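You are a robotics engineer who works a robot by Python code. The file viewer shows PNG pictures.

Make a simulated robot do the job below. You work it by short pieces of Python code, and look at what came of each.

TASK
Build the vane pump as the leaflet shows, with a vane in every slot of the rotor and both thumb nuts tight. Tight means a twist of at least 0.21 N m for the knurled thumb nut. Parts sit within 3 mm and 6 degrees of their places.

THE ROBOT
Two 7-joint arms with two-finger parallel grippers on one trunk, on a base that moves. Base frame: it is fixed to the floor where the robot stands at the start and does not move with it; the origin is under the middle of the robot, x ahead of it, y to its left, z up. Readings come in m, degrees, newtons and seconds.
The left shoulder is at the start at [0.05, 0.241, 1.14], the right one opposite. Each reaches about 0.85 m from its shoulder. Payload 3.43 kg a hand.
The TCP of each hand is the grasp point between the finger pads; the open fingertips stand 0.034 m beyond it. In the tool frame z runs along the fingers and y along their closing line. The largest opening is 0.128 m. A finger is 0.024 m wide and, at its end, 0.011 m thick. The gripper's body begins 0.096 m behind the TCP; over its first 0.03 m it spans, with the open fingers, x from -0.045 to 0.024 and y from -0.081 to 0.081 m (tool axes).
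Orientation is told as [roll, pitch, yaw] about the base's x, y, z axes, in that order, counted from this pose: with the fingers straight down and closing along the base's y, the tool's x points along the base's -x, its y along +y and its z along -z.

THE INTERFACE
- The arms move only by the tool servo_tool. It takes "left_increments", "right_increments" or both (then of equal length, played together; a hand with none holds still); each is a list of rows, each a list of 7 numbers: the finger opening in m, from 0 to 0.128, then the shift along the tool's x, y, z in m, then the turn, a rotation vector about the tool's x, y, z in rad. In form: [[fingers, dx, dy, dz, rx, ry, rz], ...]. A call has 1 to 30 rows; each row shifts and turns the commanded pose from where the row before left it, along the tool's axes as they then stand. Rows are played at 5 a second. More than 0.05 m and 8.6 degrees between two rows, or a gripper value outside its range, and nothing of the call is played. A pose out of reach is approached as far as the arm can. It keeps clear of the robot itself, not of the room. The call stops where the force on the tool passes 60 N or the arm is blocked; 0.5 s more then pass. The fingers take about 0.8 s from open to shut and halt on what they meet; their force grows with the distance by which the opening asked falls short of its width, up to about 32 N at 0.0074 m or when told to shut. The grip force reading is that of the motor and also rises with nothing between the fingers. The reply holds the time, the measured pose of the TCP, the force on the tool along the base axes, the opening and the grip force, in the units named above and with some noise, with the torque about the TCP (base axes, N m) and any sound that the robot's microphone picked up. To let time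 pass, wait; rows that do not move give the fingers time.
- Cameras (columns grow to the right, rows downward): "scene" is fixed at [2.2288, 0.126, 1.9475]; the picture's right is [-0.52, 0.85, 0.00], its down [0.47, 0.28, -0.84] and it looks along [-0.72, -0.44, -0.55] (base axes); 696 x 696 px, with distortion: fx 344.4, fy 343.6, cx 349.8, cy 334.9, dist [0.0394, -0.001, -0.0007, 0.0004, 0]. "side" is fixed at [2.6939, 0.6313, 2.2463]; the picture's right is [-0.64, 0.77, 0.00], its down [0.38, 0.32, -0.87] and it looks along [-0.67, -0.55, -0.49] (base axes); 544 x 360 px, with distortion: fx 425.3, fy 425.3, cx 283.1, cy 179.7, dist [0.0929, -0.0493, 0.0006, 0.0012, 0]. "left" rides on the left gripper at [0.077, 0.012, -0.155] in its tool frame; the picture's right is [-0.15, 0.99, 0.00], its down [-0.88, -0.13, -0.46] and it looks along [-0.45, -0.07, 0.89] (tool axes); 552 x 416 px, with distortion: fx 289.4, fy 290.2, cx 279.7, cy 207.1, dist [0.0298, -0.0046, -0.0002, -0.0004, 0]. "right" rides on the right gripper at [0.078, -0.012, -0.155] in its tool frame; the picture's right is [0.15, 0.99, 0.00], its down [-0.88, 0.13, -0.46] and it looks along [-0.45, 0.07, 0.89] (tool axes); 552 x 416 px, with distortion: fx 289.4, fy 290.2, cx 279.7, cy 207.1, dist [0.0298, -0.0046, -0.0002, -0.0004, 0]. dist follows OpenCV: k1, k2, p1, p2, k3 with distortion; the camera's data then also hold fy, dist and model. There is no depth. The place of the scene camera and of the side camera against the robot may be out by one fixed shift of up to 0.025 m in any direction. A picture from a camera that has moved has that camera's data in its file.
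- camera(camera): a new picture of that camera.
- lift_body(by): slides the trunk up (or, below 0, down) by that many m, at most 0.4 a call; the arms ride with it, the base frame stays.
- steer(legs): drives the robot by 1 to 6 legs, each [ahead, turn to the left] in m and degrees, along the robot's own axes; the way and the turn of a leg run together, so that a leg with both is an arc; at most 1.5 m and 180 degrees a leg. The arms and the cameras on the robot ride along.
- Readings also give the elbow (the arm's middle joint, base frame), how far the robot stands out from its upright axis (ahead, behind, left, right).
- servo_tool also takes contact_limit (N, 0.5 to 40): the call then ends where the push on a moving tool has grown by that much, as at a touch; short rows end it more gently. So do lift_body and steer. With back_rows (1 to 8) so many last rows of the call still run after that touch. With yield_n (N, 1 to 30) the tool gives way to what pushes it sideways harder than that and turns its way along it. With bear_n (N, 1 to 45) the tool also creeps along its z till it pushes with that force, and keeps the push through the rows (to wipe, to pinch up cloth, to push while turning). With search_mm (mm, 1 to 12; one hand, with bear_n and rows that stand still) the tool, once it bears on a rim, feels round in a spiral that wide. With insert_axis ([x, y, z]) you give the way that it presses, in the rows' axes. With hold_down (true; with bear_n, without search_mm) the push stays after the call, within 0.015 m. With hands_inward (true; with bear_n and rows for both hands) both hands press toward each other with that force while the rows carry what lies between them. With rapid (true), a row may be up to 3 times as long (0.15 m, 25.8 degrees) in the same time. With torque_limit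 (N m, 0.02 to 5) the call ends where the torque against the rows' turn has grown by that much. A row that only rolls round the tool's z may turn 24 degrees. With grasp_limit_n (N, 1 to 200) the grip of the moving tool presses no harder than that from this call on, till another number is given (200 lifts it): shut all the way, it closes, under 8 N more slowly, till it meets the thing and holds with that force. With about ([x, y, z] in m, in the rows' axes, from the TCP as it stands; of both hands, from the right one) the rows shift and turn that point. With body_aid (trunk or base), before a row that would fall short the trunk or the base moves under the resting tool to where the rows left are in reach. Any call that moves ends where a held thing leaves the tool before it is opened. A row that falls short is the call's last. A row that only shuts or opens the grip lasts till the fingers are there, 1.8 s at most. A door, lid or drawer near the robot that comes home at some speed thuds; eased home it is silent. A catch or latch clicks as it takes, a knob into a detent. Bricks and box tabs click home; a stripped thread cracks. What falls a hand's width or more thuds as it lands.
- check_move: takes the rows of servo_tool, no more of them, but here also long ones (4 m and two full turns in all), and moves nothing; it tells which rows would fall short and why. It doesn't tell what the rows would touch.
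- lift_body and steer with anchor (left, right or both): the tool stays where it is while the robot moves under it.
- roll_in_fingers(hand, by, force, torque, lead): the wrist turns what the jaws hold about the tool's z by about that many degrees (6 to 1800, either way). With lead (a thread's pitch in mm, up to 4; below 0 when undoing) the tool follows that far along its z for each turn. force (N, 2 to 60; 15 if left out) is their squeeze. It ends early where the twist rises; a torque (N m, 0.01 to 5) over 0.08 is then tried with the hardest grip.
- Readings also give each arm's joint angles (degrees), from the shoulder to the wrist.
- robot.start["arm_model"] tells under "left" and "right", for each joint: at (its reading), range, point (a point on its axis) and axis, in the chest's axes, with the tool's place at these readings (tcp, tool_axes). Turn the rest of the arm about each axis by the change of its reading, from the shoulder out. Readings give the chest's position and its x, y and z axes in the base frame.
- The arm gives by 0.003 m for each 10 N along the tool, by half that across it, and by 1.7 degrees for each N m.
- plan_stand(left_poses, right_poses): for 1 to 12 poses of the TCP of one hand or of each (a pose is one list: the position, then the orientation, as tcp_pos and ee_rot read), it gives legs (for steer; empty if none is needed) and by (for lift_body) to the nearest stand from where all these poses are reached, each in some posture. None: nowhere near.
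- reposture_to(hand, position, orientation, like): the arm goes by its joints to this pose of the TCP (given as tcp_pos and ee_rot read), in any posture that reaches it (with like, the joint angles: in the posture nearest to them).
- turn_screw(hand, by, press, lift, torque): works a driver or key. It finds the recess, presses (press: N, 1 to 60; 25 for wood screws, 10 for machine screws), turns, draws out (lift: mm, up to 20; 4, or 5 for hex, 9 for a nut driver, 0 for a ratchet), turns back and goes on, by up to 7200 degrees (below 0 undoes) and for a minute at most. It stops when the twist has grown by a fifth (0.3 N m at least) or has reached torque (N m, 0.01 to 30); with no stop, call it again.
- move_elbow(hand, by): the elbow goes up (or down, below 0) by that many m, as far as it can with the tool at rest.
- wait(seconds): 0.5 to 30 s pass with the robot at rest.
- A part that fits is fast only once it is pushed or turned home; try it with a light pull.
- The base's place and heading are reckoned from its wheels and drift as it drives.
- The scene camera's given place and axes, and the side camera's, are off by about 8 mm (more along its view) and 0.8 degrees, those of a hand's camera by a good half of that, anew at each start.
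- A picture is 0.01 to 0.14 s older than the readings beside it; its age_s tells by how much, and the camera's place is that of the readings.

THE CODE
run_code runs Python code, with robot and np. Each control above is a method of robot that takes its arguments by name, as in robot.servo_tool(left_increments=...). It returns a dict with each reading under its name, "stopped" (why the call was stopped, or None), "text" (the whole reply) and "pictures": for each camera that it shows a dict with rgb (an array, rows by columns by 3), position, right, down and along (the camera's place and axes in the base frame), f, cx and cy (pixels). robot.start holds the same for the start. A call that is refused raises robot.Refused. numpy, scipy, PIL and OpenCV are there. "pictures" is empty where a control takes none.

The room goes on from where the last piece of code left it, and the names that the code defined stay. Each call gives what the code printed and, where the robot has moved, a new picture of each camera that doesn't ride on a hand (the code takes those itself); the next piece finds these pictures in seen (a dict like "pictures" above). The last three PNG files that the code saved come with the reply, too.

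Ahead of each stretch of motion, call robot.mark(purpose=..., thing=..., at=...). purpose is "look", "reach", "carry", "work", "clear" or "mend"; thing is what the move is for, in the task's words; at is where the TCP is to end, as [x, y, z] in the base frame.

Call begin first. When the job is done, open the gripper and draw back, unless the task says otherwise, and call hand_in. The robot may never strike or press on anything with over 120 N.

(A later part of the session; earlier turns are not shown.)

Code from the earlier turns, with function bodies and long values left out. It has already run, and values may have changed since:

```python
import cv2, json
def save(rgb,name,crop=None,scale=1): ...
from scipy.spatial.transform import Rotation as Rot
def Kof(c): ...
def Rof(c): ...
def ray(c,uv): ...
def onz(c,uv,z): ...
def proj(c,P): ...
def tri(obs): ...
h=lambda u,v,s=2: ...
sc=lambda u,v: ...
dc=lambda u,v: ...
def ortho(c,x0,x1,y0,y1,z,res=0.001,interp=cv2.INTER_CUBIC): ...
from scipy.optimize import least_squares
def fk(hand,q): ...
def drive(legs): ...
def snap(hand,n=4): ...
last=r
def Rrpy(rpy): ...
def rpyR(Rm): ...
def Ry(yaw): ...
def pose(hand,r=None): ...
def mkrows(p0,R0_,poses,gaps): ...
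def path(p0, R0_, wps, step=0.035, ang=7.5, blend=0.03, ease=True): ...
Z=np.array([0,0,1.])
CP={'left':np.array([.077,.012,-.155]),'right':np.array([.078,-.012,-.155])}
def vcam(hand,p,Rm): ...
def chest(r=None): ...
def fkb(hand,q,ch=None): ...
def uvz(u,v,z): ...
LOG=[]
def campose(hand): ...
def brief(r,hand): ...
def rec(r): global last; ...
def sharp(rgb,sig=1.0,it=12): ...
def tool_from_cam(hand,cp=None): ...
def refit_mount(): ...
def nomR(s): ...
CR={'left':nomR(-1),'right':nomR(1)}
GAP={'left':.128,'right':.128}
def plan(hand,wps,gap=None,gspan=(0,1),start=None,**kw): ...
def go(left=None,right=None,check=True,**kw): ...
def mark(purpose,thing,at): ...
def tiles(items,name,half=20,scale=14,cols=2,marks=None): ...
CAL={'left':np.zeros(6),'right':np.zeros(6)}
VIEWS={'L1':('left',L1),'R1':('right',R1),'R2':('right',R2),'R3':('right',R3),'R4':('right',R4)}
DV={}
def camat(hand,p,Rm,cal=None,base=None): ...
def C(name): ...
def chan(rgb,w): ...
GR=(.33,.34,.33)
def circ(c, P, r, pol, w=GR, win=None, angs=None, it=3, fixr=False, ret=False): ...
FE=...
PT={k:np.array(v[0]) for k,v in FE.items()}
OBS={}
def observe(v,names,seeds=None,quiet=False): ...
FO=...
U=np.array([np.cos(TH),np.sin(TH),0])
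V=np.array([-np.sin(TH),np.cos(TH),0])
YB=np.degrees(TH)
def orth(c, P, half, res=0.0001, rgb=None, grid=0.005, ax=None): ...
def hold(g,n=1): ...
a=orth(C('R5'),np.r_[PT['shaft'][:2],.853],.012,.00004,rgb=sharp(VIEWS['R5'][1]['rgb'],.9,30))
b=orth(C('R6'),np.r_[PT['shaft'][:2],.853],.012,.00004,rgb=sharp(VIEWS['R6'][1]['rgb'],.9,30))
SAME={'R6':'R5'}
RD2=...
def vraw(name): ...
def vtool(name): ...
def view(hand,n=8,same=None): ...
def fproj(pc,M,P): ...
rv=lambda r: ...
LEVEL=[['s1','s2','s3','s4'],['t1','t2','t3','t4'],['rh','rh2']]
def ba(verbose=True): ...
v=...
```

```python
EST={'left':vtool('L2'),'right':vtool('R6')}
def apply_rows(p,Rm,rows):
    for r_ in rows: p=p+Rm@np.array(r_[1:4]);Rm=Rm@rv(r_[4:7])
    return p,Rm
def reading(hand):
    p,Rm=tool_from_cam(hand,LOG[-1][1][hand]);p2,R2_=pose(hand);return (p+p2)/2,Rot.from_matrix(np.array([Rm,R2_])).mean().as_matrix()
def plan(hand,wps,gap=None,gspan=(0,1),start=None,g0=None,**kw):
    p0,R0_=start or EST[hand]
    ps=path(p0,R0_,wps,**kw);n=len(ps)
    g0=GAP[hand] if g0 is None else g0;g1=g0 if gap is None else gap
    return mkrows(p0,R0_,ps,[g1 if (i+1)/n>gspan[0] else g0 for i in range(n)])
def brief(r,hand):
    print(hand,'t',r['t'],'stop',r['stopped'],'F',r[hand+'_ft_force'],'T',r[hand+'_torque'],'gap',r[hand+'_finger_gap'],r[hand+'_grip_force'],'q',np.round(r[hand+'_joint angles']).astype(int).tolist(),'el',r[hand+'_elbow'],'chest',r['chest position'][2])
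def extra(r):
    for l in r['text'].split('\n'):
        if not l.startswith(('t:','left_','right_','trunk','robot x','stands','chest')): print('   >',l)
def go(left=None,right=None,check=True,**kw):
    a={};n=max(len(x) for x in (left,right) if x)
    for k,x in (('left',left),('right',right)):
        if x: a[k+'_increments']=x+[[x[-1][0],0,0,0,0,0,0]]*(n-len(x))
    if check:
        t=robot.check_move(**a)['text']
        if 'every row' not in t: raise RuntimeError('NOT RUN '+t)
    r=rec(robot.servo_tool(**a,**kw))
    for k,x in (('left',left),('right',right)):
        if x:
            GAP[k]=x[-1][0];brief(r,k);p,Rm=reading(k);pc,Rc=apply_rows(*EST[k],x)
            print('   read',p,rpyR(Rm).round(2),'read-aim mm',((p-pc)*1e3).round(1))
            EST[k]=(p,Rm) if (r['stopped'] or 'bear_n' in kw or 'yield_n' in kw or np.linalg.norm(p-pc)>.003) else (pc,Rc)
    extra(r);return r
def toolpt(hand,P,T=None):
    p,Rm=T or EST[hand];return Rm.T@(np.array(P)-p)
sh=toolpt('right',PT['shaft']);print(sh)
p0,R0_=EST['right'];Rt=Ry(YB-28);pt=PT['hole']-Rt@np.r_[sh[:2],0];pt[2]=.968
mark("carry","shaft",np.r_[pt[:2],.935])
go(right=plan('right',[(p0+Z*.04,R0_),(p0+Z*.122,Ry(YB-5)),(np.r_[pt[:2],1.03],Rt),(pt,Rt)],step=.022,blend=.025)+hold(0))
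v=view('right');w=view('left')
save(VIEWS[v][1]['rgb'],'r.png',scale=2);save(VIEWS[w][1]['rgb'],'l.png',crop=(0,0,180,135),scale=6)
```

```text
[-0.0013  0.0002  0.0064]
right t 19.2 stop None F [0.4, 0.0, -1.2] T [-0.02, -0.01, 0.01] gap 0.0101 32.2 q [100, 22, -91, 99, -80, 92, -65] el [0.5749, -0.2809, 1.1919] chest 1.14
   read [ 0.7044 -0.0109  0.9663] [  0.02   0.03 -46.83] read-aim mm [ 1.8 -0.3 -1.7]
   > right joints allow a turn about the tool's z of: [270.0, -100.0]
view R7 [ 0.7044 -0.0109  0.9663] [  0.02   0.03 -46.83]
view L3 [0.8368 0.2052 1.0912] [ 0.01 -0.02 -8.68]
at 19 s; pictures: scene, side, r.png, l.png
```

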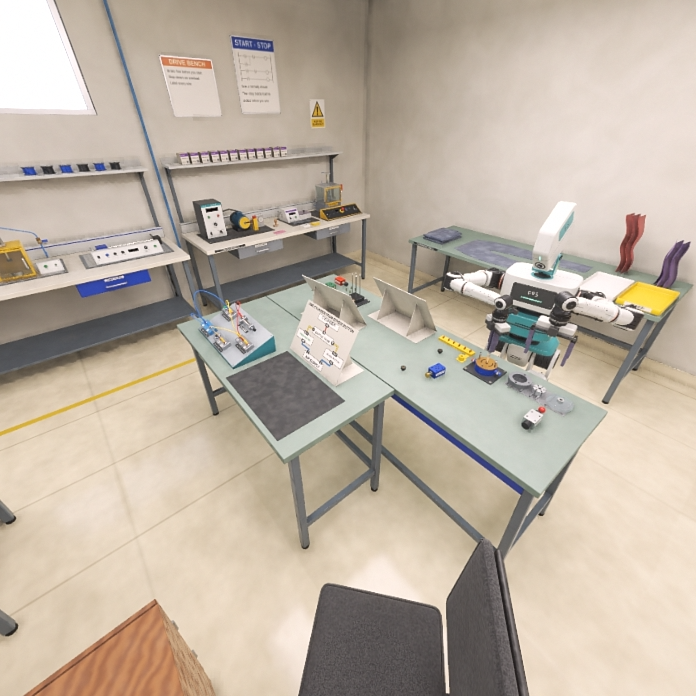

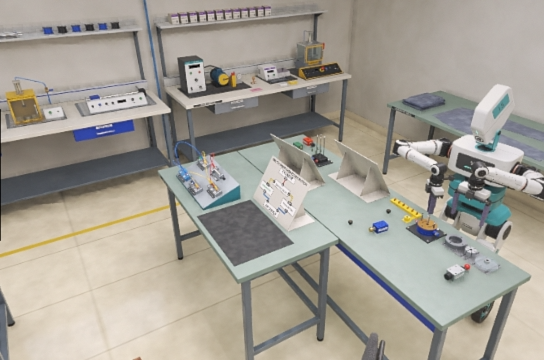

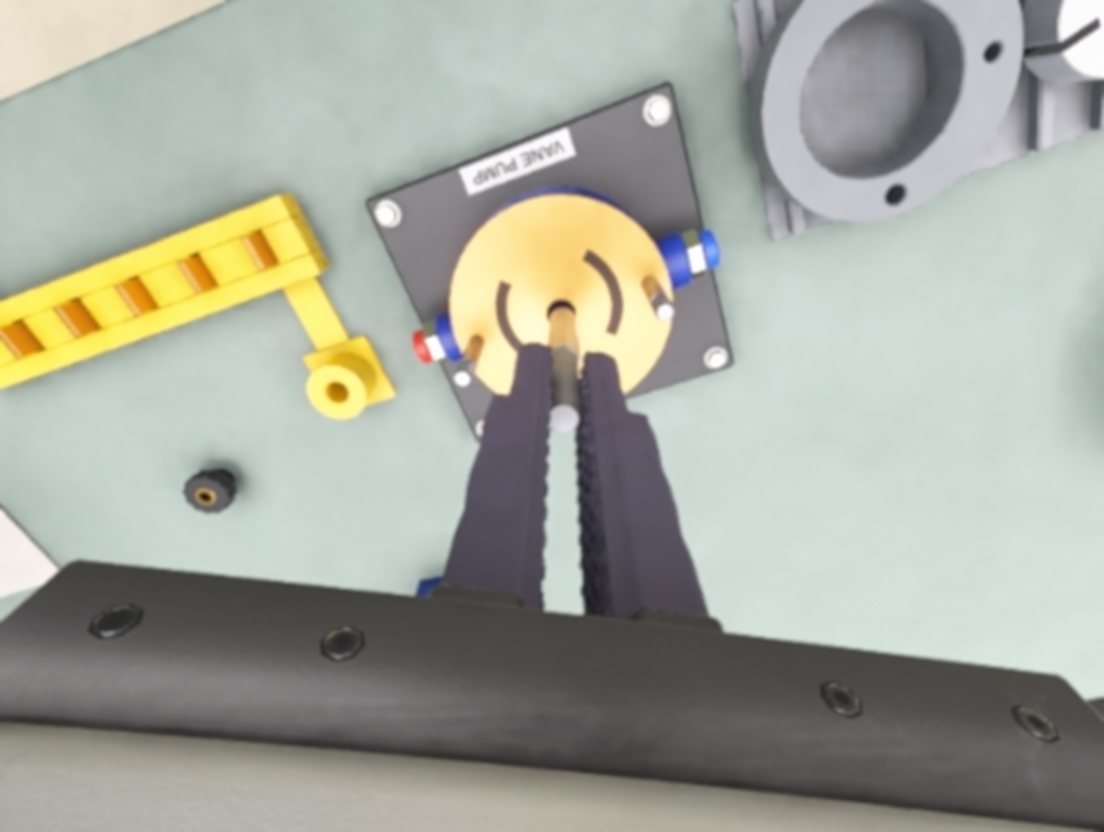

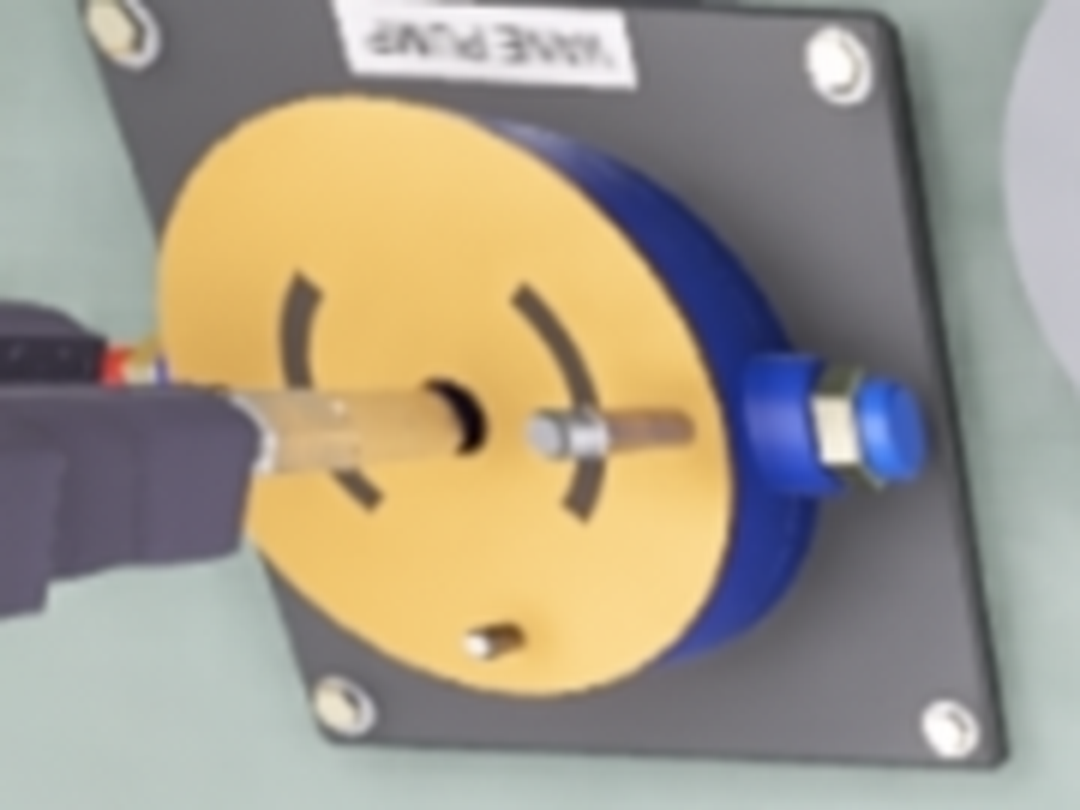

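```python
observe('R7',['s1','s2','s3','nut1','rh','rh2']);observe('L3',['s1','s2','s3','s4','rotor','rh','rh2','t1','t2','t3','t4'],quiet=True)
ba(['R7','L3']);print(vtool('R7')[0],rpyR(vtool('R7')[1]),EST['right'][0])
def zoom(v,P,half=25,scale=12,draw=(),sh=None,c=None):
    c=c or C(v);u,vv=proj(c,P)[0];u0,v0=u-half,vv-half
    rgb=c['rgb'] if sh is None else sharp(c['rgb'],*sh)
    t=cv2.warpAffine(np.ascontiguousarray(rgb),np.array([[1/scale,0,u0],[0,1/scale,v0]]),(int(2*half*scale),int(2*half*scale)),flags=cv2.INTER_CUBIC|cv2.WARP_INVERSE_MAP)
    for pts,col in draw:
        q=((proj(c,pts)-[u0,v0])*scale*16).round().astype(np.int32);cv2.polylines(t,[q],False,col,1,cv2.LINE_AA,4)
    return t
def ring(P,r,n=48,ph=0):
    a=np.linspace(0,2*np.pi,n+1)+np.radians(ph);return np.array(P)+r*np.c_[np.cos(a),np.sin(a),0*a]
RED,GRN,BLU=(255,0,0),(0,200,0),(0,80,255)
p,Rm=vtool('R7');ax=p+Rm@sh;print('axis',ax,'hole',PT['hole'])
dr=[(ring(PT['hole'],.0062),GRN),(ring(np.r_[ax[:2],.862],.0055),RED),(ring(np.r_[ax[:2],p[2]-.056],.0068,6,YB-30),BLU)]
save(np.hstack([zoom('R7',PT['hole']+Z*.02,draw=dr),zoom('L3',PT['hole']+Z*.025,draw=dr)]),'a.png')
```

```text
R7 s1 r 6.49 e 0.01 d [ 0.57 -0.09]
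R7 s2 r 6.42 e 0.01 d [ 0.69 -0.36]
R7 s3 r 6.51 e 0.12 d [ 0.62 -0.31]
R7 nut1 r 6.56 e 0.30 d [ 0.44 -0.29]
R7 rh r 3.13 e 0.09 d [ 0.47 -0.88]
R7 rh2 r 4.15 e 0.09 d [ 0.49 -0.78]
L [-1.1 -4.6  6.6  0.   0.9  2. ] [0.5 0.4 0.9 1.6 1.9 1.3]
R [ 1.1 -0.7  2.   3.7  5.5 -4.3] [0.5 0.3 1.  1.5 1.8 1.3] [0.0116 0.001  0.0339] cost 28.2
L3 [-0.2  0.2 -0.1  0.4  0.1 -0. ] rms 0.03 
R7 [-0.4  0.1  0.2  0.5  0.2  0.5] rms 0.04 
{'hole': [0.7036, -0.0115, 0.8535], 'nut1': [0.6681, -0.2611, 0.8212], 'rh': [0.731, 0.1917, 0.8356], 'rh2': [0.7583, 0.139, 0.8356], 'rotor': [0.7478, 0.2404, 0.8359], 's1': [0.6192, -0.0567, 0.8107], 's2': [0.6647, 0.0759, 0.8108], 's3': [0.7878, 0.0336, 0.8107], 's4': [0.7423, -0.0991, 0.8107], 'shaft': [0.6695, -0.1426, 0.9028], 't1': [0.8398, -0.1939, 0.8393], 't2': [0.8258, -0.2226, 0.8394], 't3': [0.8761, -0.2115, 0.8392], 't4': [0.8624, -0.2404, 0.8394]}
[ 0.704  -0.0108  0.9664] [  0.0296   0.0603 -46.804 ] [ 0.7026 -0.0106  0.968 ]
axis [ 0.7049 -0.0116  0.96  ] hole [ 0.7036 -0.0115  0.8535]
at 19 s; pictures: a.png
```

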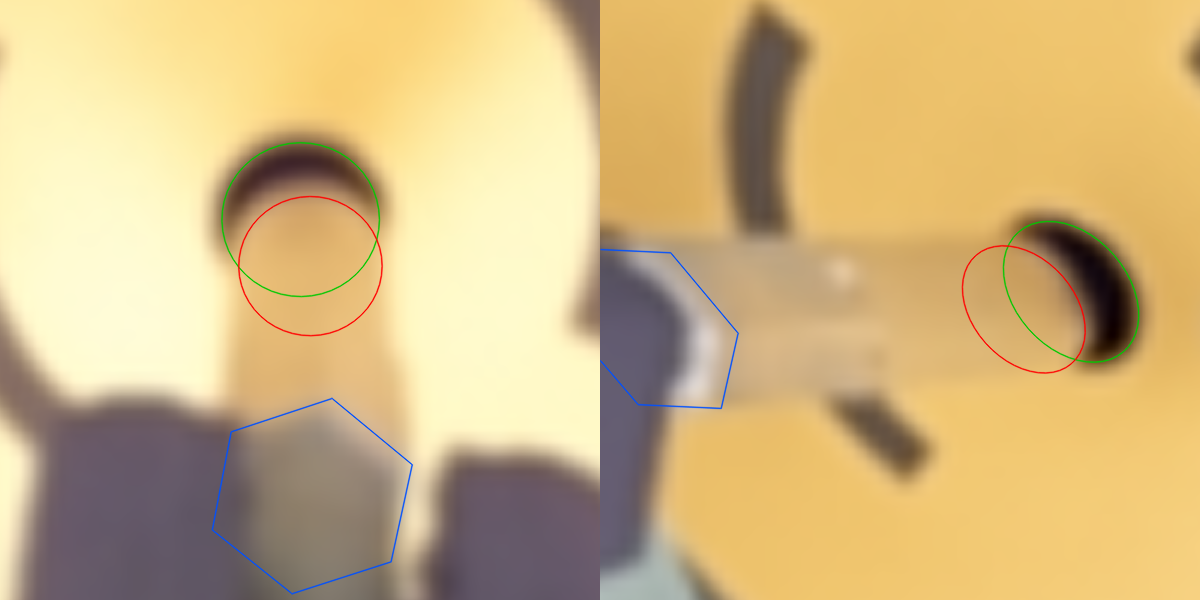

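```python
EST['right']=vtool('R7');p0,R0_=EST['right'];d=np.array([-.0007,0,0])
mark("carry","shaft",p0+d-Z*.038)
r=go(right=plan('right',[(p0+d-Z*.004,R0_),(p0+d-Z*.046,R0_)],step=.004,blend=.001,ease=False),contact_limit=8)
v=view('right');w=view('left')
save(np.hstack([zoom(v,PT['hole']+Z*.02,40,7.5),zoom(w,PT['hole']+Z*.025,40,7.5)]),'a.png')
```

```text
right t 22.3 stop stopped in row 12 (right hand): the force on the tool changed by as much as was asked; the commanded pose now lies on the row's line, as far along as the tool got F [0.0, -1.0, 1.0] T [-0.06, -0.05, -0.03] gap 0.0101 31.4 q [96, 23, -93, 100, -84, 88, -64] el [0.5752, -0.2803, 1.1739] chest 1.14
   read [ 0.7023 -0.0102  0.9286] [ -0.05  -0.01 -46.81] read-aim mm [-0.9  0.6  8.2]
   > right joints allow a turn about the tool's z of: [240.0, -100.0]
   > stopped in row 12 (right hand): the force on the tool changed by as much as was asked; the commanded pose now lies on the row's line, as far along as the tool got
view R8 [ 0.7023 -0.0102  0.9286] [ -0.05  -0.01 -46.81]
view L4 [0.8367 0.2053 1.0912] [ 0.01 -0.01 -8.68]
at 22 s; pictures: scene, side, a.png
```

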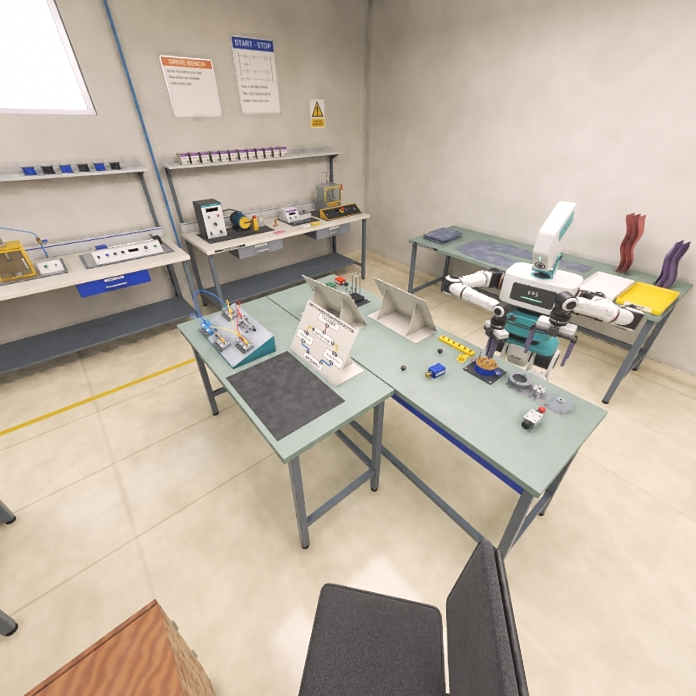

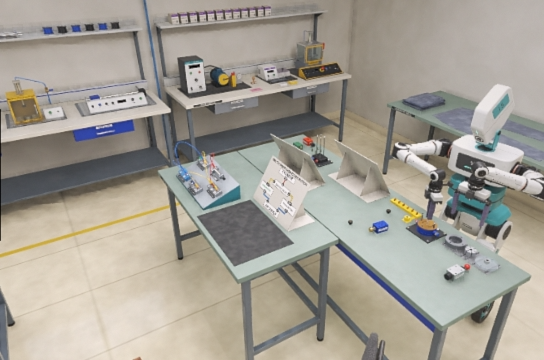

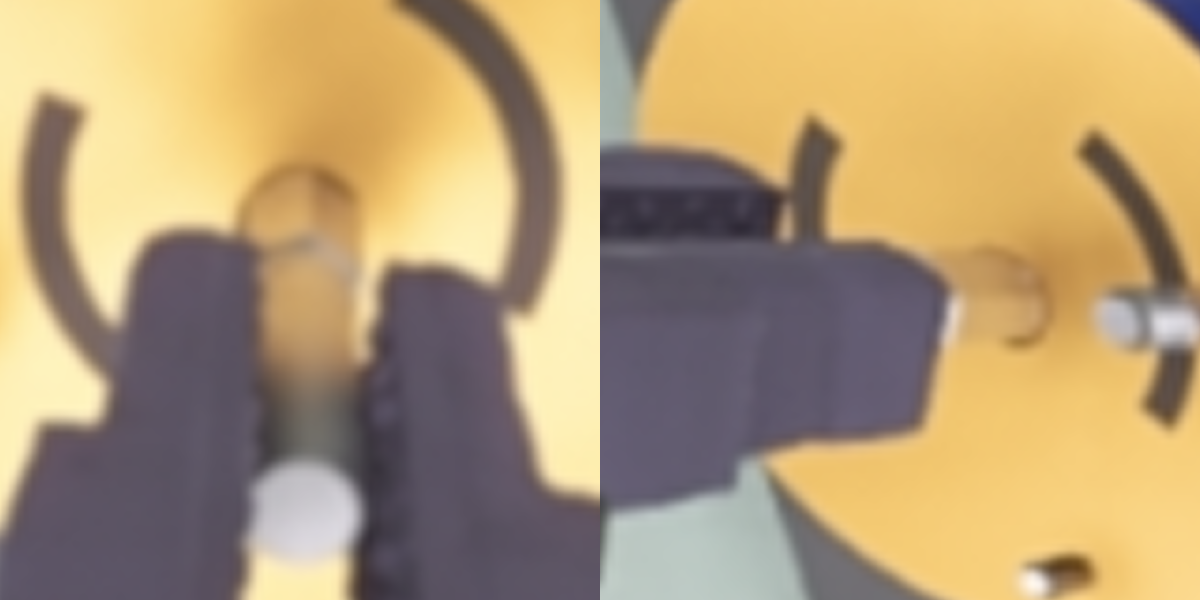

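```python
def addf(k,P,r,pol,w=GR): FE[k]=(P,r,pol,w);PT[k]=np.array(P,float)
def uvof(P): return np.array([np.dot(P,U),np.dot(P,V),P[2]])
addf('studR',tri([(C('R5'),h(855,423)),(C('R7'),h(463,379)),(C('L1'),h(9,138))])[0],.003,1,(0,0,1))
addf('studL',tri([(C('R4'),h(985,374)),(C('R7'),h(664,312)),(C('L1'),h(180,146))])[0],.003,1,(0,0,1))
addf('dowel',tri([(C('R5'),h(883,488)),(C('L1'),h(158,216))])[0],.002,1,(0,0,1))
addf('rh3',onz(C('R1'),h(869,324),.8356),.004,-1)
for k in ('studR','studL','dowel'): print(k,PT[k],uvof(PT[k]-PT['hole']))
for v in ('L2','R7','R1'):
    c=C(v);Pr=np.array([.717,.153,.8356])
    for nm,P,r_,pol,angs in (('outer',Pr,.053,0,{'L2':range(-120,40,4),'R7':range(-170,60,4),'R1':range(90,270,4)}[v]),('inner',Pr-V*.003,.031,-1,None)):
        Q,r2,e=circ(c,P,r_,pol,angs=angs);print(v,nm,Q,r2,e)
print({k:uvof(PT[k]-Pr) for k in ('rh','rh2','rh3')})
vp=[(70,28),(185,48),(290,68),(396,90),(498,108),(597,125)];vq=[(494,297),(557,308),(621,318),(684,328),(746,338),(808,348)]
VN=[]
for a,b in zip(vp,vq):
    P,e=tri([(C('R5'),h(*a)),(C('R3'),h(*b))]);VN.append(P);print(uvof(P),e)
save(np.hstack([orth(C('L2'),Pr,.065,.0002,grid=.01),orth(C('R7'),Pr,.065,.0002,grid=.01)]),'a.png')
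```

```text
studR [ 0.6897 -0.0524  0.8987] [ 0.0001 -0.0431  0.0451]
studL [0.7174 0.0291 0.8986] [-0.0001  0.0429  0.045 ]
dowel [ 0.7424 -0.025   0.8655] [ 0.041  -0.0002  0.012 ]
L2 outer [0.7177 0.1529 0.8356] 0.05213645008258524 0.12141404457046562
L2 inner [0.717  0.1505 0.8356] 0.03335004480749093 0.1296973071283937
R7 outer [0.7177 0.1533 0.8356] 0.052369020634310044 0.11461988006160329
R7 inner [0.7166 0.1499 0.8356] 0.033079467596610686 0.13445398841787845
R1 outer [0.7181 0.1531 0.8356] 0.05261154251838089 0.10602979293507925
R1 inner [0.7167 0.1499 0.8356] 0.03277245864610737 0.1364967196614518
{'rh': array([ 0.0007,  0.0411, -0.    ]), 'rh2': array([0.0436, 0.0001, 0.    ]), 'rh3': array([-0.0418,  0.001 ,  0.    ])}
[ 0.5976 -0.0984  0.8247] [array([ 0.6, -1.3]), array([-0.5,  0.8])]
[ 0.5979 -0.0625  0.8238] [array([ 0.1, -0.2]), array([-0.1,  0.1])]
[ 0.5977 -0.0264  0.826 ] [array([ 0.3, -0.6]), array([-0.3,  0.4])]
[0.5984 0.0099 0.8255] [array([ 0.5, -0.9]), array([-0.4,  0.5])]
[0.5986 0.046  0.8256] [array([ 0.4, -0.5]), array([-0.3,  0.3])]
[0.5986 0.082  0.8266] [array([ 0.3, -0.4]), array([-0.2,  0.2])]
at 22 s; pictures: a.png
```

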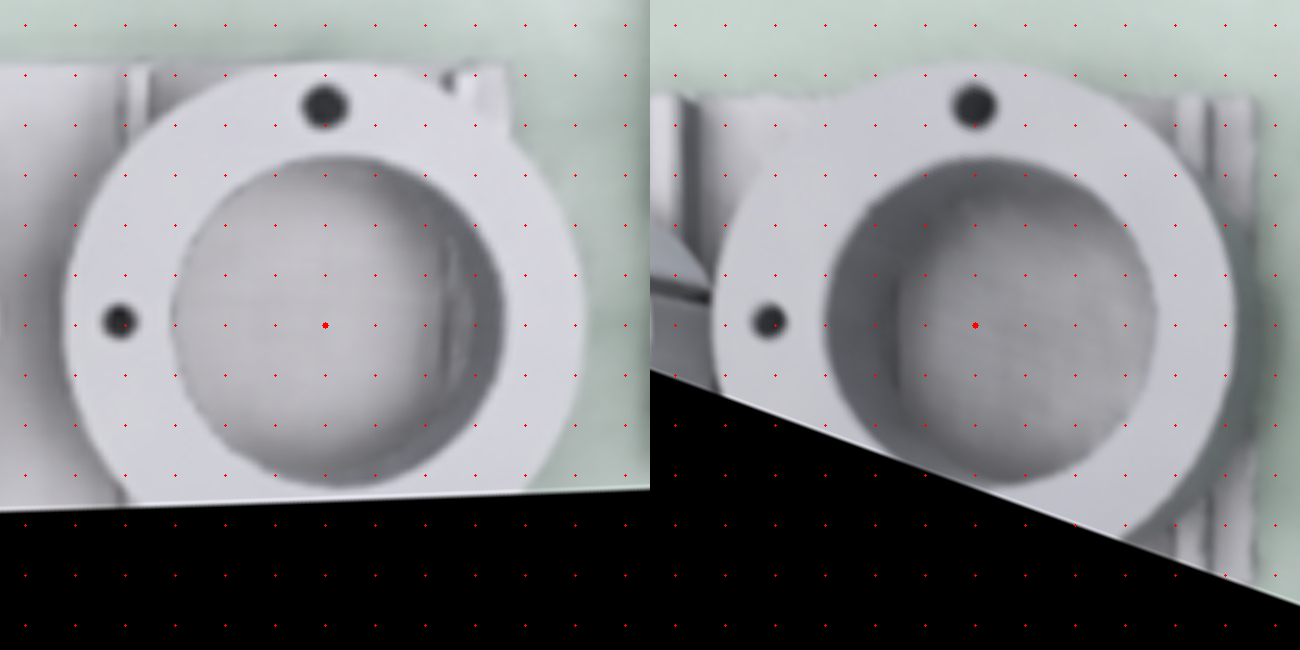

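```python
RC=np.array([.7177,.1530,.8356])
p0,R0_=EST['right']
mark("clear","shaft",p0+Z*.05)
go(right=hold(.024))
rr=plan('right',[(p0+Z*.06,R0_),(uvz(.598,-.026,.96),Ry(YB))],step=.028,blend=.025)
ll=hold(.128,3)+plan('left',[(np.r_[RC[:2],.92],Ry(YB+90))])
mark("reach","cam ring",np.r_[RC[:2],.85])
go(left=ll+hold(.128),right=rr)
v=view('right');w=view('left')
save(VIEWS[v][1]['rgb'],'r.png',scale=2);save(VIEWS[w][1]['rgb'],'l.png',scale=2)
```

```text
right t 22.8 stop None F [0.1, 0.0, 0.8] T [0.03, 0.04, -0.02] gap 0.0241 0.0 q [96, 22, -93, 101, -84, 88, -64] el [0.5755, -0.2816, 1.1737] chest 1.14
   read [ 0.7021 -0.0089  0.9294] [ -0.08  -0.13 -46.77] read-aim mm [-0.2  1.3  0.7]
   > right joints allow a turn about the tool's z of: [240.0, -100.0]
left t 26.4 stop None F [-0.2, 0.1, 0.2] T [-0.01, 0.02, -0.01] gap 0.1282 0.0 q [100, 32, -99, 108, -83, 84, -25] el [0.6645, 0.4441, 1.185] chest 1.1399
   read [0.7166 0.1521 0.9198] [ 0.21  0.05 71.32] read-aim mm [-1.1 -0.9 -0.2]
right t 26.4 stop None F [-0.1, -0.1, 0.2] T [0.03, -0.02, -0.01] gap 0.0241 0.1 q [99, 73, -87, 134, -80, 97, -108] el [0.3636, -0.4426, 1.1584] chest 1.1399
   read [ 0.5586 -0.2171  0.9604] [ -0.11   0.24 -18.66] read-aim mm [1.1 0.9 0.4]
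   > left joints allow a turn about the tool's z of: [140.0, -200.0]
   > right joints allow a turn about the tool's z of: [280.0, -60.0]
view R9 [ 0.5586 -0.2171  0.9604] [ -0.11   0.24 -18.66]
view L5 [0.7166 0.1521 0.9198] [ 0.21  0.05 71.32]
at 26 s; pictures: scene, side, r.png, l.png
```

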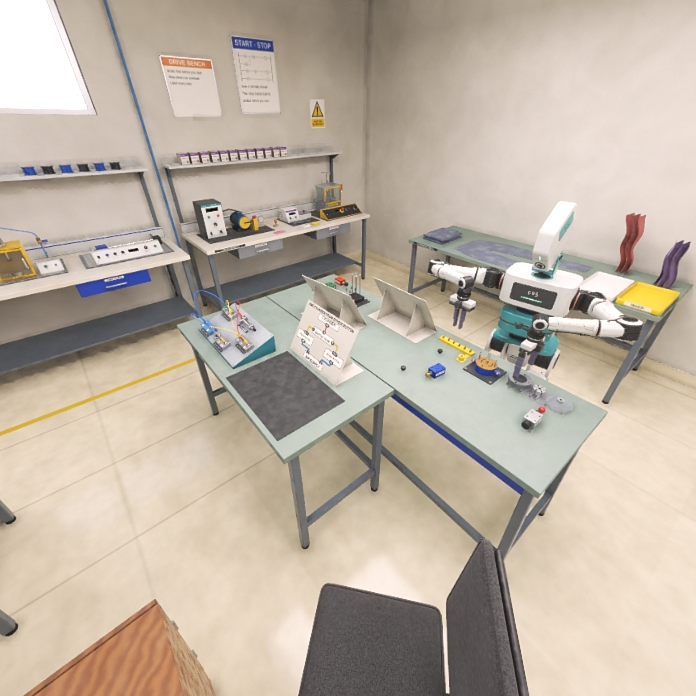

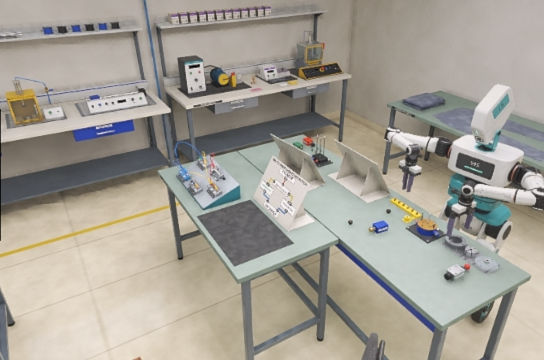

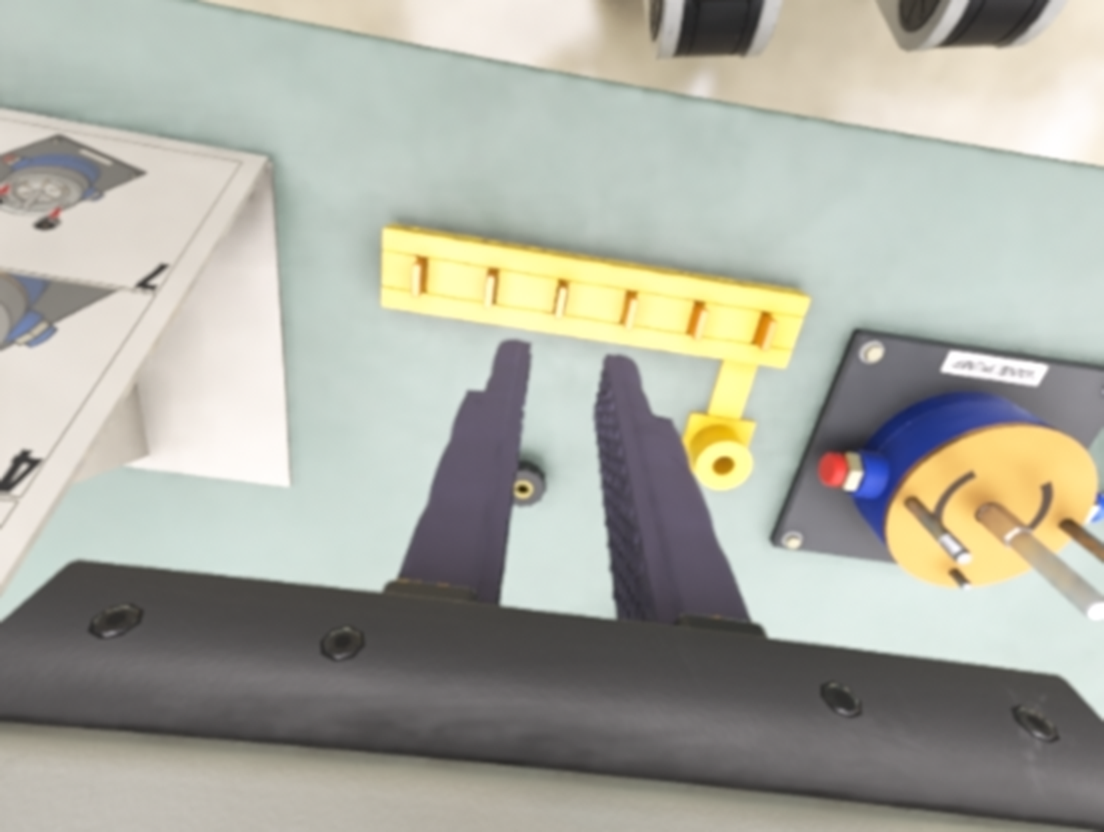

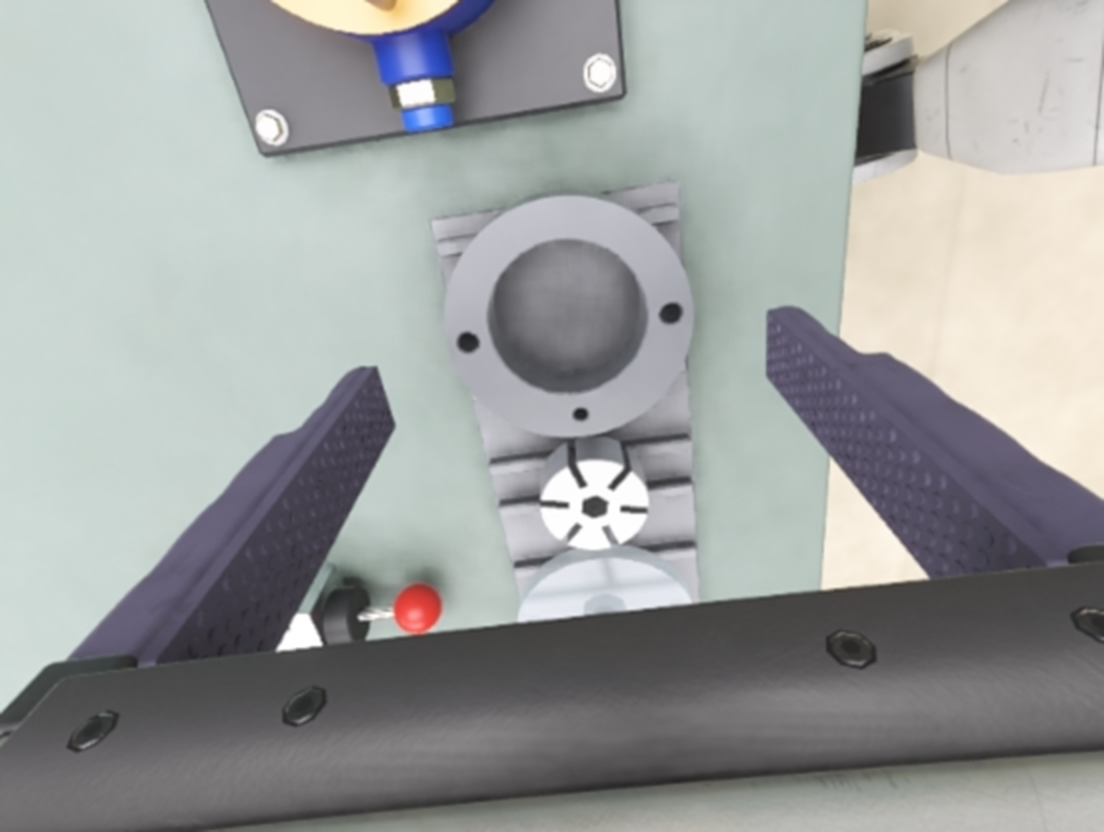

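```python
observe('L5',['s2','s3','rh','rh2','rh3','rotor']);observe('R1',['rh3']);observe('R9',['s1','s4']);observe('R8',['s1','s2','s3','nut1','rh2'])
observe('R7',['studL','studR']);observe('R5',['studR']);observe('R4',['studL'])
LEVEL[2].append('rh3')
ba(['L5','R9','R8','R7','R5','R4'])
c=C('L5');zr=PT['rh'][2]
print(circ(c,np.r_[RC[:2],zr],.052,0),circ(c,np.r_[RC[:2],zr]-V*.003,.033,-1),(PT['rh2']+PT['rh3'])/2)
d=PT['rh2']-PT['rh3'];print(np.linalg.norm(d),np.degrees(np.arctan2(d[1],d[0])))
d=PT['studL']-PT['studR'];print(np.linalg.norm(d),np.degrees(np.arctan2(d[1],d[0]))-90)
d=PT['s2']-PT['s1']+PT['s3']-PT['s4'];print(np.degrees(np.arctan2(d[1],d[0]))-90)
print(vtool('L5')[0],rpyR(vtool('L5')[1]),circ(c,PT['rotor'],.029,1))
```

```text
L5 s2 r 6.22 e 0.01 d [0.18 0.7 ]
L5 s3 r 6.22 e 0.01 d [0.17 0.8 ]
L5 rh r 3.20 e 0.08 d [0.1  0.14]
L5 rh2 r 4.52 e 0.10 d [0.03 0.47]
L5 rh3 r 4.45 e 0.11 d [-0.6  -0.27]
L5 rotor r 6.33 e 0.14 d [-0.34  0.01]
R1 rh3 r 3.52 e 0.08 d [-0.51 -0.55]
R9 s1 r 6.51 e 0.11 d [0.62 0.79]
R9 s4 r 6.61 e 0.12 d [0.63 0.71]
R8 s1 r 6.46 e 0.01 d [-0.4   0.28]
R8 s2 r 6.36 e 0.01 d [-0.33  0.13]
R8 s3 r 6.37 e 0.03 d [-0.63  0.23]
R8 nut1 r 6.43 e 0.24 d [-0.54  0.66]
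R8 rh2 r 4.21 e 0.09 d [-0.74 -0.22]
R7 studL r 3.03 e 0.07 d [0.15 0.36]
R7 studR r 3.20 e 0.06 d [-0.23 -0.08]
R5 studR r 3.14 e 0.07 d [-0.09  0.42]
R4 studL r 3.04 e 0.12 d [0.33 0.51]
L [-0.8 -4.7  6.3 -0.5  0.6  2.1] [0.4 0.4 0.8 1.5 1.5 1.2]
R [ 1.3 -0.7  1.9  4.   5.2 -4.5] [0.5 0.3 0.9 1.3 1.5 1.2] [0.0116 0.001  0.0339] cost 33.8
L5 [-0.1 -0.4  0.2  0.1  0.1 -0.4] rms 0.08 
R4 [-0.2 -0.4 -0.1 -0.5 -0.1  0.3] rms 0.06 
R5 [ 0.7 -0.1 -0.4 -0.2  0.1  0.6] rms 0.05 
R7 [-0.4  0.3 -0.   0.2  0.3  0.4] rms 0.03 
R8 [ 0.4 -0.1  0.4  0.3 -0.4  0.1] rms 0.05 
R9 [-0.3 -0.4 -0.2 -0.4  0.2  0.1] rms 0.02 
{'hole': [0.7036, -0.0114, 0.8537], 'nut1': [0.6681, -0.2609, 0.8214], 'rh': [0.7309, 0.1918, 0.8354], 'rh2': [0.7583, 0.1391, 0.8355], 'rh3': [0.677, 0.1669, 0.8355], 'rotor': [0.7477, 0.2406, 0.8354], 's1': [0.6192, -0.0566, 0.8109], 's2': [0.6647, 0.076, 0.8109], 's3': [0.7878, 0.0338, 0.8108], 's4': [0.7423, -0.0989, 0.8108], 'shaft': [0.6694, -0.1424, 0.9032], 'studL': [0.7175, 0.0296, 0.8989], 'studR': [0.6893, -0.052, 0.8993], 't1': [0.8397, -0.1937, 0.8395], 't2': [0.8258, -0.2224, 0.8396], 't3': [0.876, -0.2113, 0.8394], 't4': [0.8623, -0.2401, 0.8396]}
(array([0.7176, 0.1533, 0.8354]), np.float64(0.05215980365391238), np.float64(0.11603987224299145)) (array([0.7165, 0.1501, 0.8354]), np.float64(0.033082852982046176), np.float64(0.16451378357518892)) [0.7176 0.153  0.8355]
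0.08591586713736982 -18.870702770062646
0.0863438903425438 -19.010411414082085
-18.92245533869938
[0.7165 0.1517 0.9201] [ 0.2167  0.0494 71.2923] (array([0.7475, 0.2404, 0.8354]), np.float64(0.026774748595749236), np.float64(0.14090447714230556))
at 26 s; pictures: none, as the robot has not moved
```

```python
RC=np.array([.7176,.1531,.8354]);EST['left']=vtool('L5');EST['right']=vtool('R9')
pg=np.r_[RC[:2],.851]
mark("reach","cam ring",pg)
go(left=plan('left',[(pg,Ry(YB+90))],step=.02)+hold(.128))
w=view('left');observe(w,['s2','s3','rh','rh2','rh3','rotor']);ba([w]);EST['left']=vtool(w)
off=toolpt('left',RC);print(off,rpyR(EST['left'][1]))
if abs(off[1])<.002:
    go(left=hold(0));w=view('left');save(VIEWS[w][1]['rgb'],'l.png',scale=2)
```

```text
left t 27.7 stop None F [1.2, 0.3, -0.4] T [0.02, -0.01, 0.0] gap 0.1282 0.1 q [93, 32, -104, 107, -91, 78, -25] el [0.6675, 0.4433, 1.1482] chest 1.1399
   read [0.7196 0.1528 0.8502] [ 0.28  0.03 71.28] read-aim mm [ 2.  -0.3 -0.8]
   > left joints allow a turn about the tool's z of: [140.0, -190.0]
view L6 [0.7196 0.1528 0.8502] [ 0.28  0.03 71.28]
L6 s2 r 6.17 e 0.13 d [-0.28 -0.42]
L6 s3 r 6.23 e 0.02 d [ 0.1  -0.33]
L6 rh r 3.32 e 0.11 d [-0.27 -0.31]
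L6 rh2 r 4.46 e 0.08 d [-0.43 -0.28]
L6 rh3 r 4.46 e 0.08 d [-0.31 -0.41]
L6 rotor r 6.74 e 0.14 d [-0.35  0.45]
L [-0.8 -4.8  6.3 -0.7  0.5  2.1] [0.4 0.4 0.8 1.4 1.4 1.2]
R [ 1.3 -0.7  2.   3.9  4.8 -4.7] [0.4 0.3 0.8 1.2 1.4 1.1] [0.0116 0.001  0.0339] cost 39.3
L6 [ 0.3  0.3 -0.2 -0.   0.5 -1.2] rms 0.10 
{'hole': [0.7036, -0.0114, 0.8537], 'nut1': [0.6681, -0.2609, 0.8215], 'rh': [0.7309, 0.1917, 0.8354], 'rh2': [0.7582, 0.139, 0.8354], 'rh3': [0.677, 0.1668, 0.8354], 'rotor': [0.7476, 0.2405, 0.8358], 's1': [0.6192, -0.0566, 0.8109], 's2': [0.6647, 0.076, 0.811], 's3': [0.7878, 0.0338, 0.8109], 's4': [0.7423, -0.0989, 0.8109], 'shaft': [0.6694, -0.1424, 0.9033], 'studL': [0.7174, 0.0296, 0.8989], 'studR': [0.6893, -0.052, 0.8993], 't1': [0.8397, -0.1937, 0.8395], 't2': [0.8258, -0.2223, 0.8397], 't3': [0.8761, -0.2112, 0.8395], 't4': [0.8623, -0.2401, 0.8396]}
[0.0007 0.0021 0.0146] [ 0.3054  0.0468 71.2118]
at 28 s; pictures: scene, side
```

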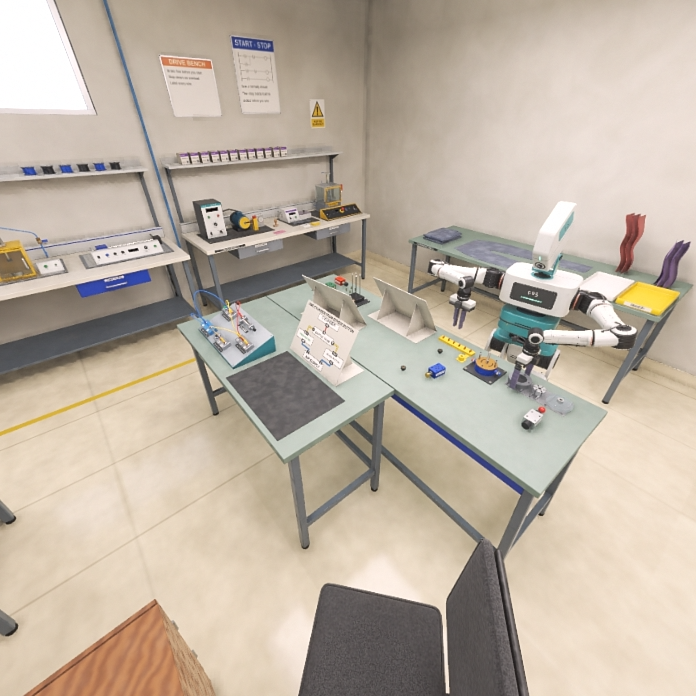

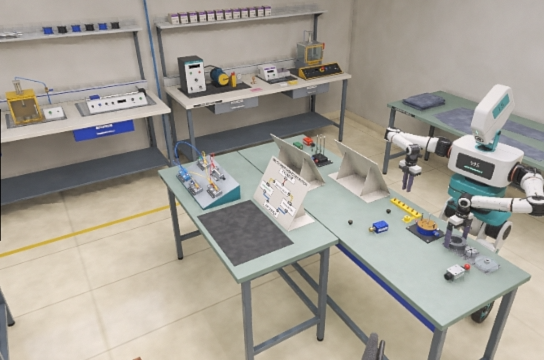

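```python
go(left=[[.118,0.0004,.002,0,0,0,0],[0,0,0,0,0,0,0]]+hold(0,2))
w=view('left');observe(w,['s2','s3','rotor']);ba([w]);EST['left']=vtool(w);print(EST['left'][0],rpyR(EST['left'][1]))
c=C(w);RH={k:circ(c,PT[k],*FE[k][1:])[0] for k in ('rh','rh2','rh3')}
print({k:((RH[k]-PT[k])*1e3).round(2) for k in RH});RHT={k:toolpt('left',RH[k]) for k in RH};print(RHT)
save(VIEWS[w][1]['rgb'],'l.png',scale=2)
```

```text
left t 28.7 stop None F [-0.3, 0.6, 0.5] T [0.15, 0.23, -0.04] gap 0.1035 31.6 q [93, 32, -104, 108, -92, 78, -24] el [0.6677, 0.4441, 1.1492] chest 1.1399
   read [0.7172 0.1537 0.8518] [-0.37 -0.14 71.22] read-aim mm [-0.7  0.3  1.7]
   > left joints allow a turn about the tool's z of: [140.0, -190.0]
view L7 [0.7172 0.1537 0.8518] [-0.37 -0.14 71.22]
L7 s2 r 6.20 e 0.01 d [-0.36  0.59]
L7 s3 r 6.25 e 0.01 d [0.44 0.35]
L7 rotor r 6.47 e 0.14 d [-0.01  1.57]
L [-0.7 -4.8  6.2 -0.8  0.3  2.1] [0.4 0.4 0.8 1.4 1.3 1.2]
R [ 1.4 -0.7  1.7  3.7  4.7 -4.7] [0.4 0.3 0.8 1.2 1.4 1.1] [0.0116 0.0011 0.0339] cost 41.2
L7 [ 0.2 -0.5 -0.8  0.5  0.3 -0.4] rms 0.03 
{'hole': [0.7035, -0.0113, 0.8541], 'nut1': [0.6681, -0.2608, 0.8218], 'rh': [0.7308, 0.1917, 0.8358], 'rh2': [0.7581, 0.1391, 0.8358], 'rh3': [0.6769, 0.1669, 0.8358], 'rotor': [0.7475, 0.2406, 0.8362], 's1': [0.6191, -0.0565, 0.8113], 's2': [0.6646, 0.076, 0.8113], 's3': [0.7877, 0.0339, 0.8113], 's4': [0.7422, -0.0988, 0.8113], 'shaft': [0.6693, -0.1423, 0.9036], 'studL': [0.7173, 0.0297, 0.8992], 'studR': [0.6892, -0.0519, 0.8996], 't1': [0.8396, -0.1935, 0.8399], 't2': [0.8257, -0.2222, 0.84], 't3': [0.8759, -0.2111, 0.8399], 't4': [0.8622, -0.2399, 0.84]}
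[0.7174 0.1532 0.8509] [-0.3409 -0.1603 71.2008]
{'rh': array([0.03, 0.06, 0.  ]), 'rh2': array([-0.18,  0.03,  0.  ]), 'rh3': array([ 0.12, -0.09,  0.  ])}
{'rh': array([-0.0408, -0.0002,  0.0153]), 'rh2': array([ 0.0003, -0.0428,  0.0153]), 'rh3': array([0.0002, 0.0427, 0.0149])}
at 29 s; pictures: scene, side, l.png
```

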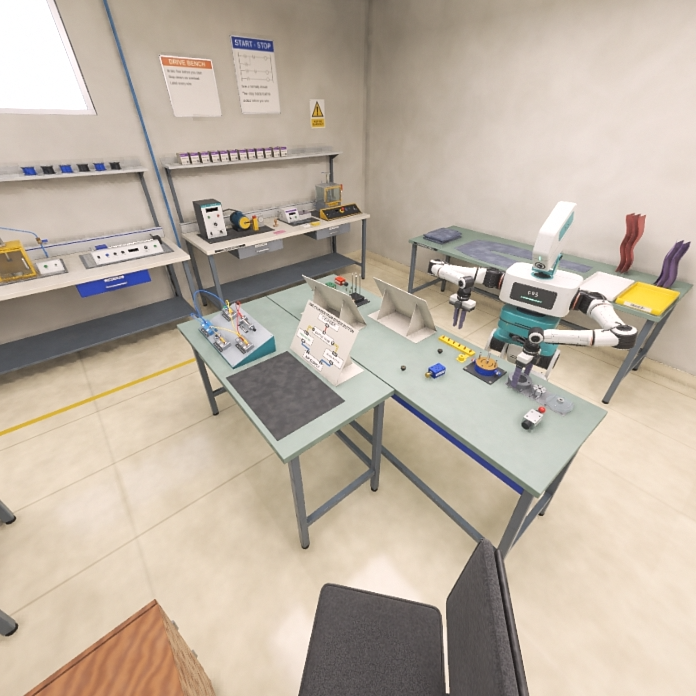

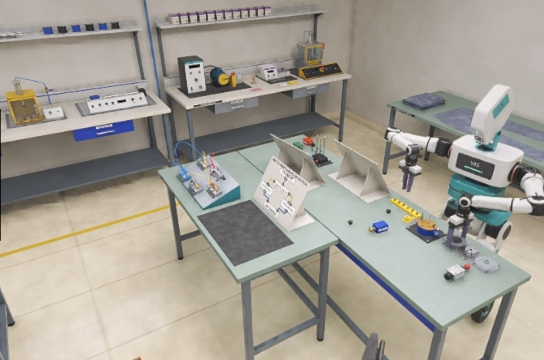

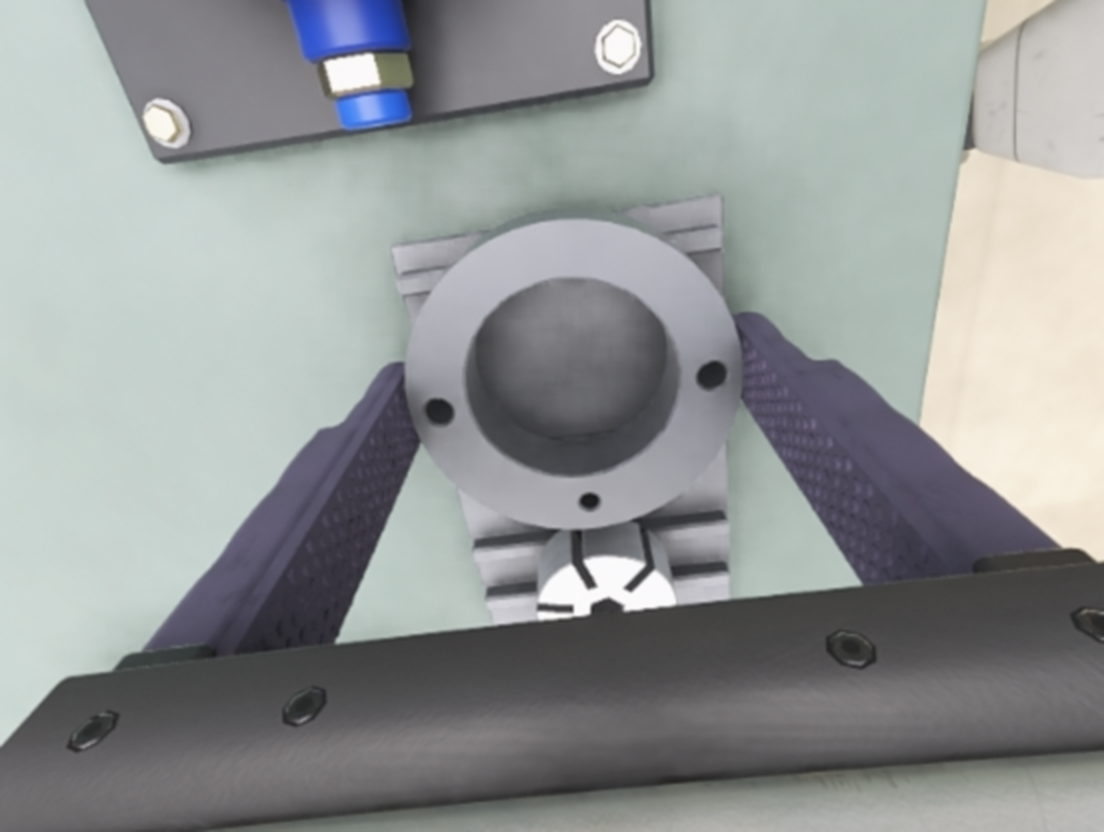

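```python
del OBS[('L7','rotor')]
for z in (.816,.814,.812,.810): 
    Q,r_,e,E=circ(c,np.r_[RC[:2],z]-V*.003,.033,1,angs=np.arange(40,102,3),fixr=True,it=1,ret=True);print(z,np.median(np.linalg.norm(E-(RC-V*.003)[:2],axis=1)))
PC=PT['hole'].copy();p0,R0_=EST['left'];Rt=Ry(YB);pt=np.r_[PC[:2],.947]
mark("carry","cam ring",np.r_[PC[:2],.893])
go(left=plan('left',[(p0+Z*.035,Ry(YB+90)),(np.r_[p0[:2],.98]-V*.025,Ry(YB+60)),(np.r_[PC[:2],.985],Rt),(pt,Rt)],step=.022,blend=.025)+hold(0,2))
w=view('left');v=view('right')
save(VIEWS[w][1]['rgb'],'l.png',scale=2);save(VIEWS[v][1]['rgb'],'r.png',crop=(372,150,552,345),scale=5)
```

```text
0.816 0.029800000000000007
0.814 0.02980000000000001
0.812 0.03073333333333334
0.81 0.03166666666666668
left t 33.0 stop None F [-0.7, -1.1, -8.1] T [0.0, -0.02, -0.01] gap 0.1035 32.3 q [98, 4, -91, 84, -82, 90, -110] el [0.6813, 0.2927, 1.1818] chest 1.1403
   read [ 0.7027 -0.0093  0.9489] [ -0.48   0.18 -18.91] read-aim mm [-0.8  2.   1.9]
   > left joints allow a turn about the tool's z of: [60.0, -300.0]
view L8 [ 0.7027 -0.0093  0.9489] [ -0.48   0.18 -18.91]
view R10 [ 0.559  -0.2173  0.9602] [ -0.11   0.25 -18.67]
at 33 s; pictures: scene, side, l.png, r.png
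```

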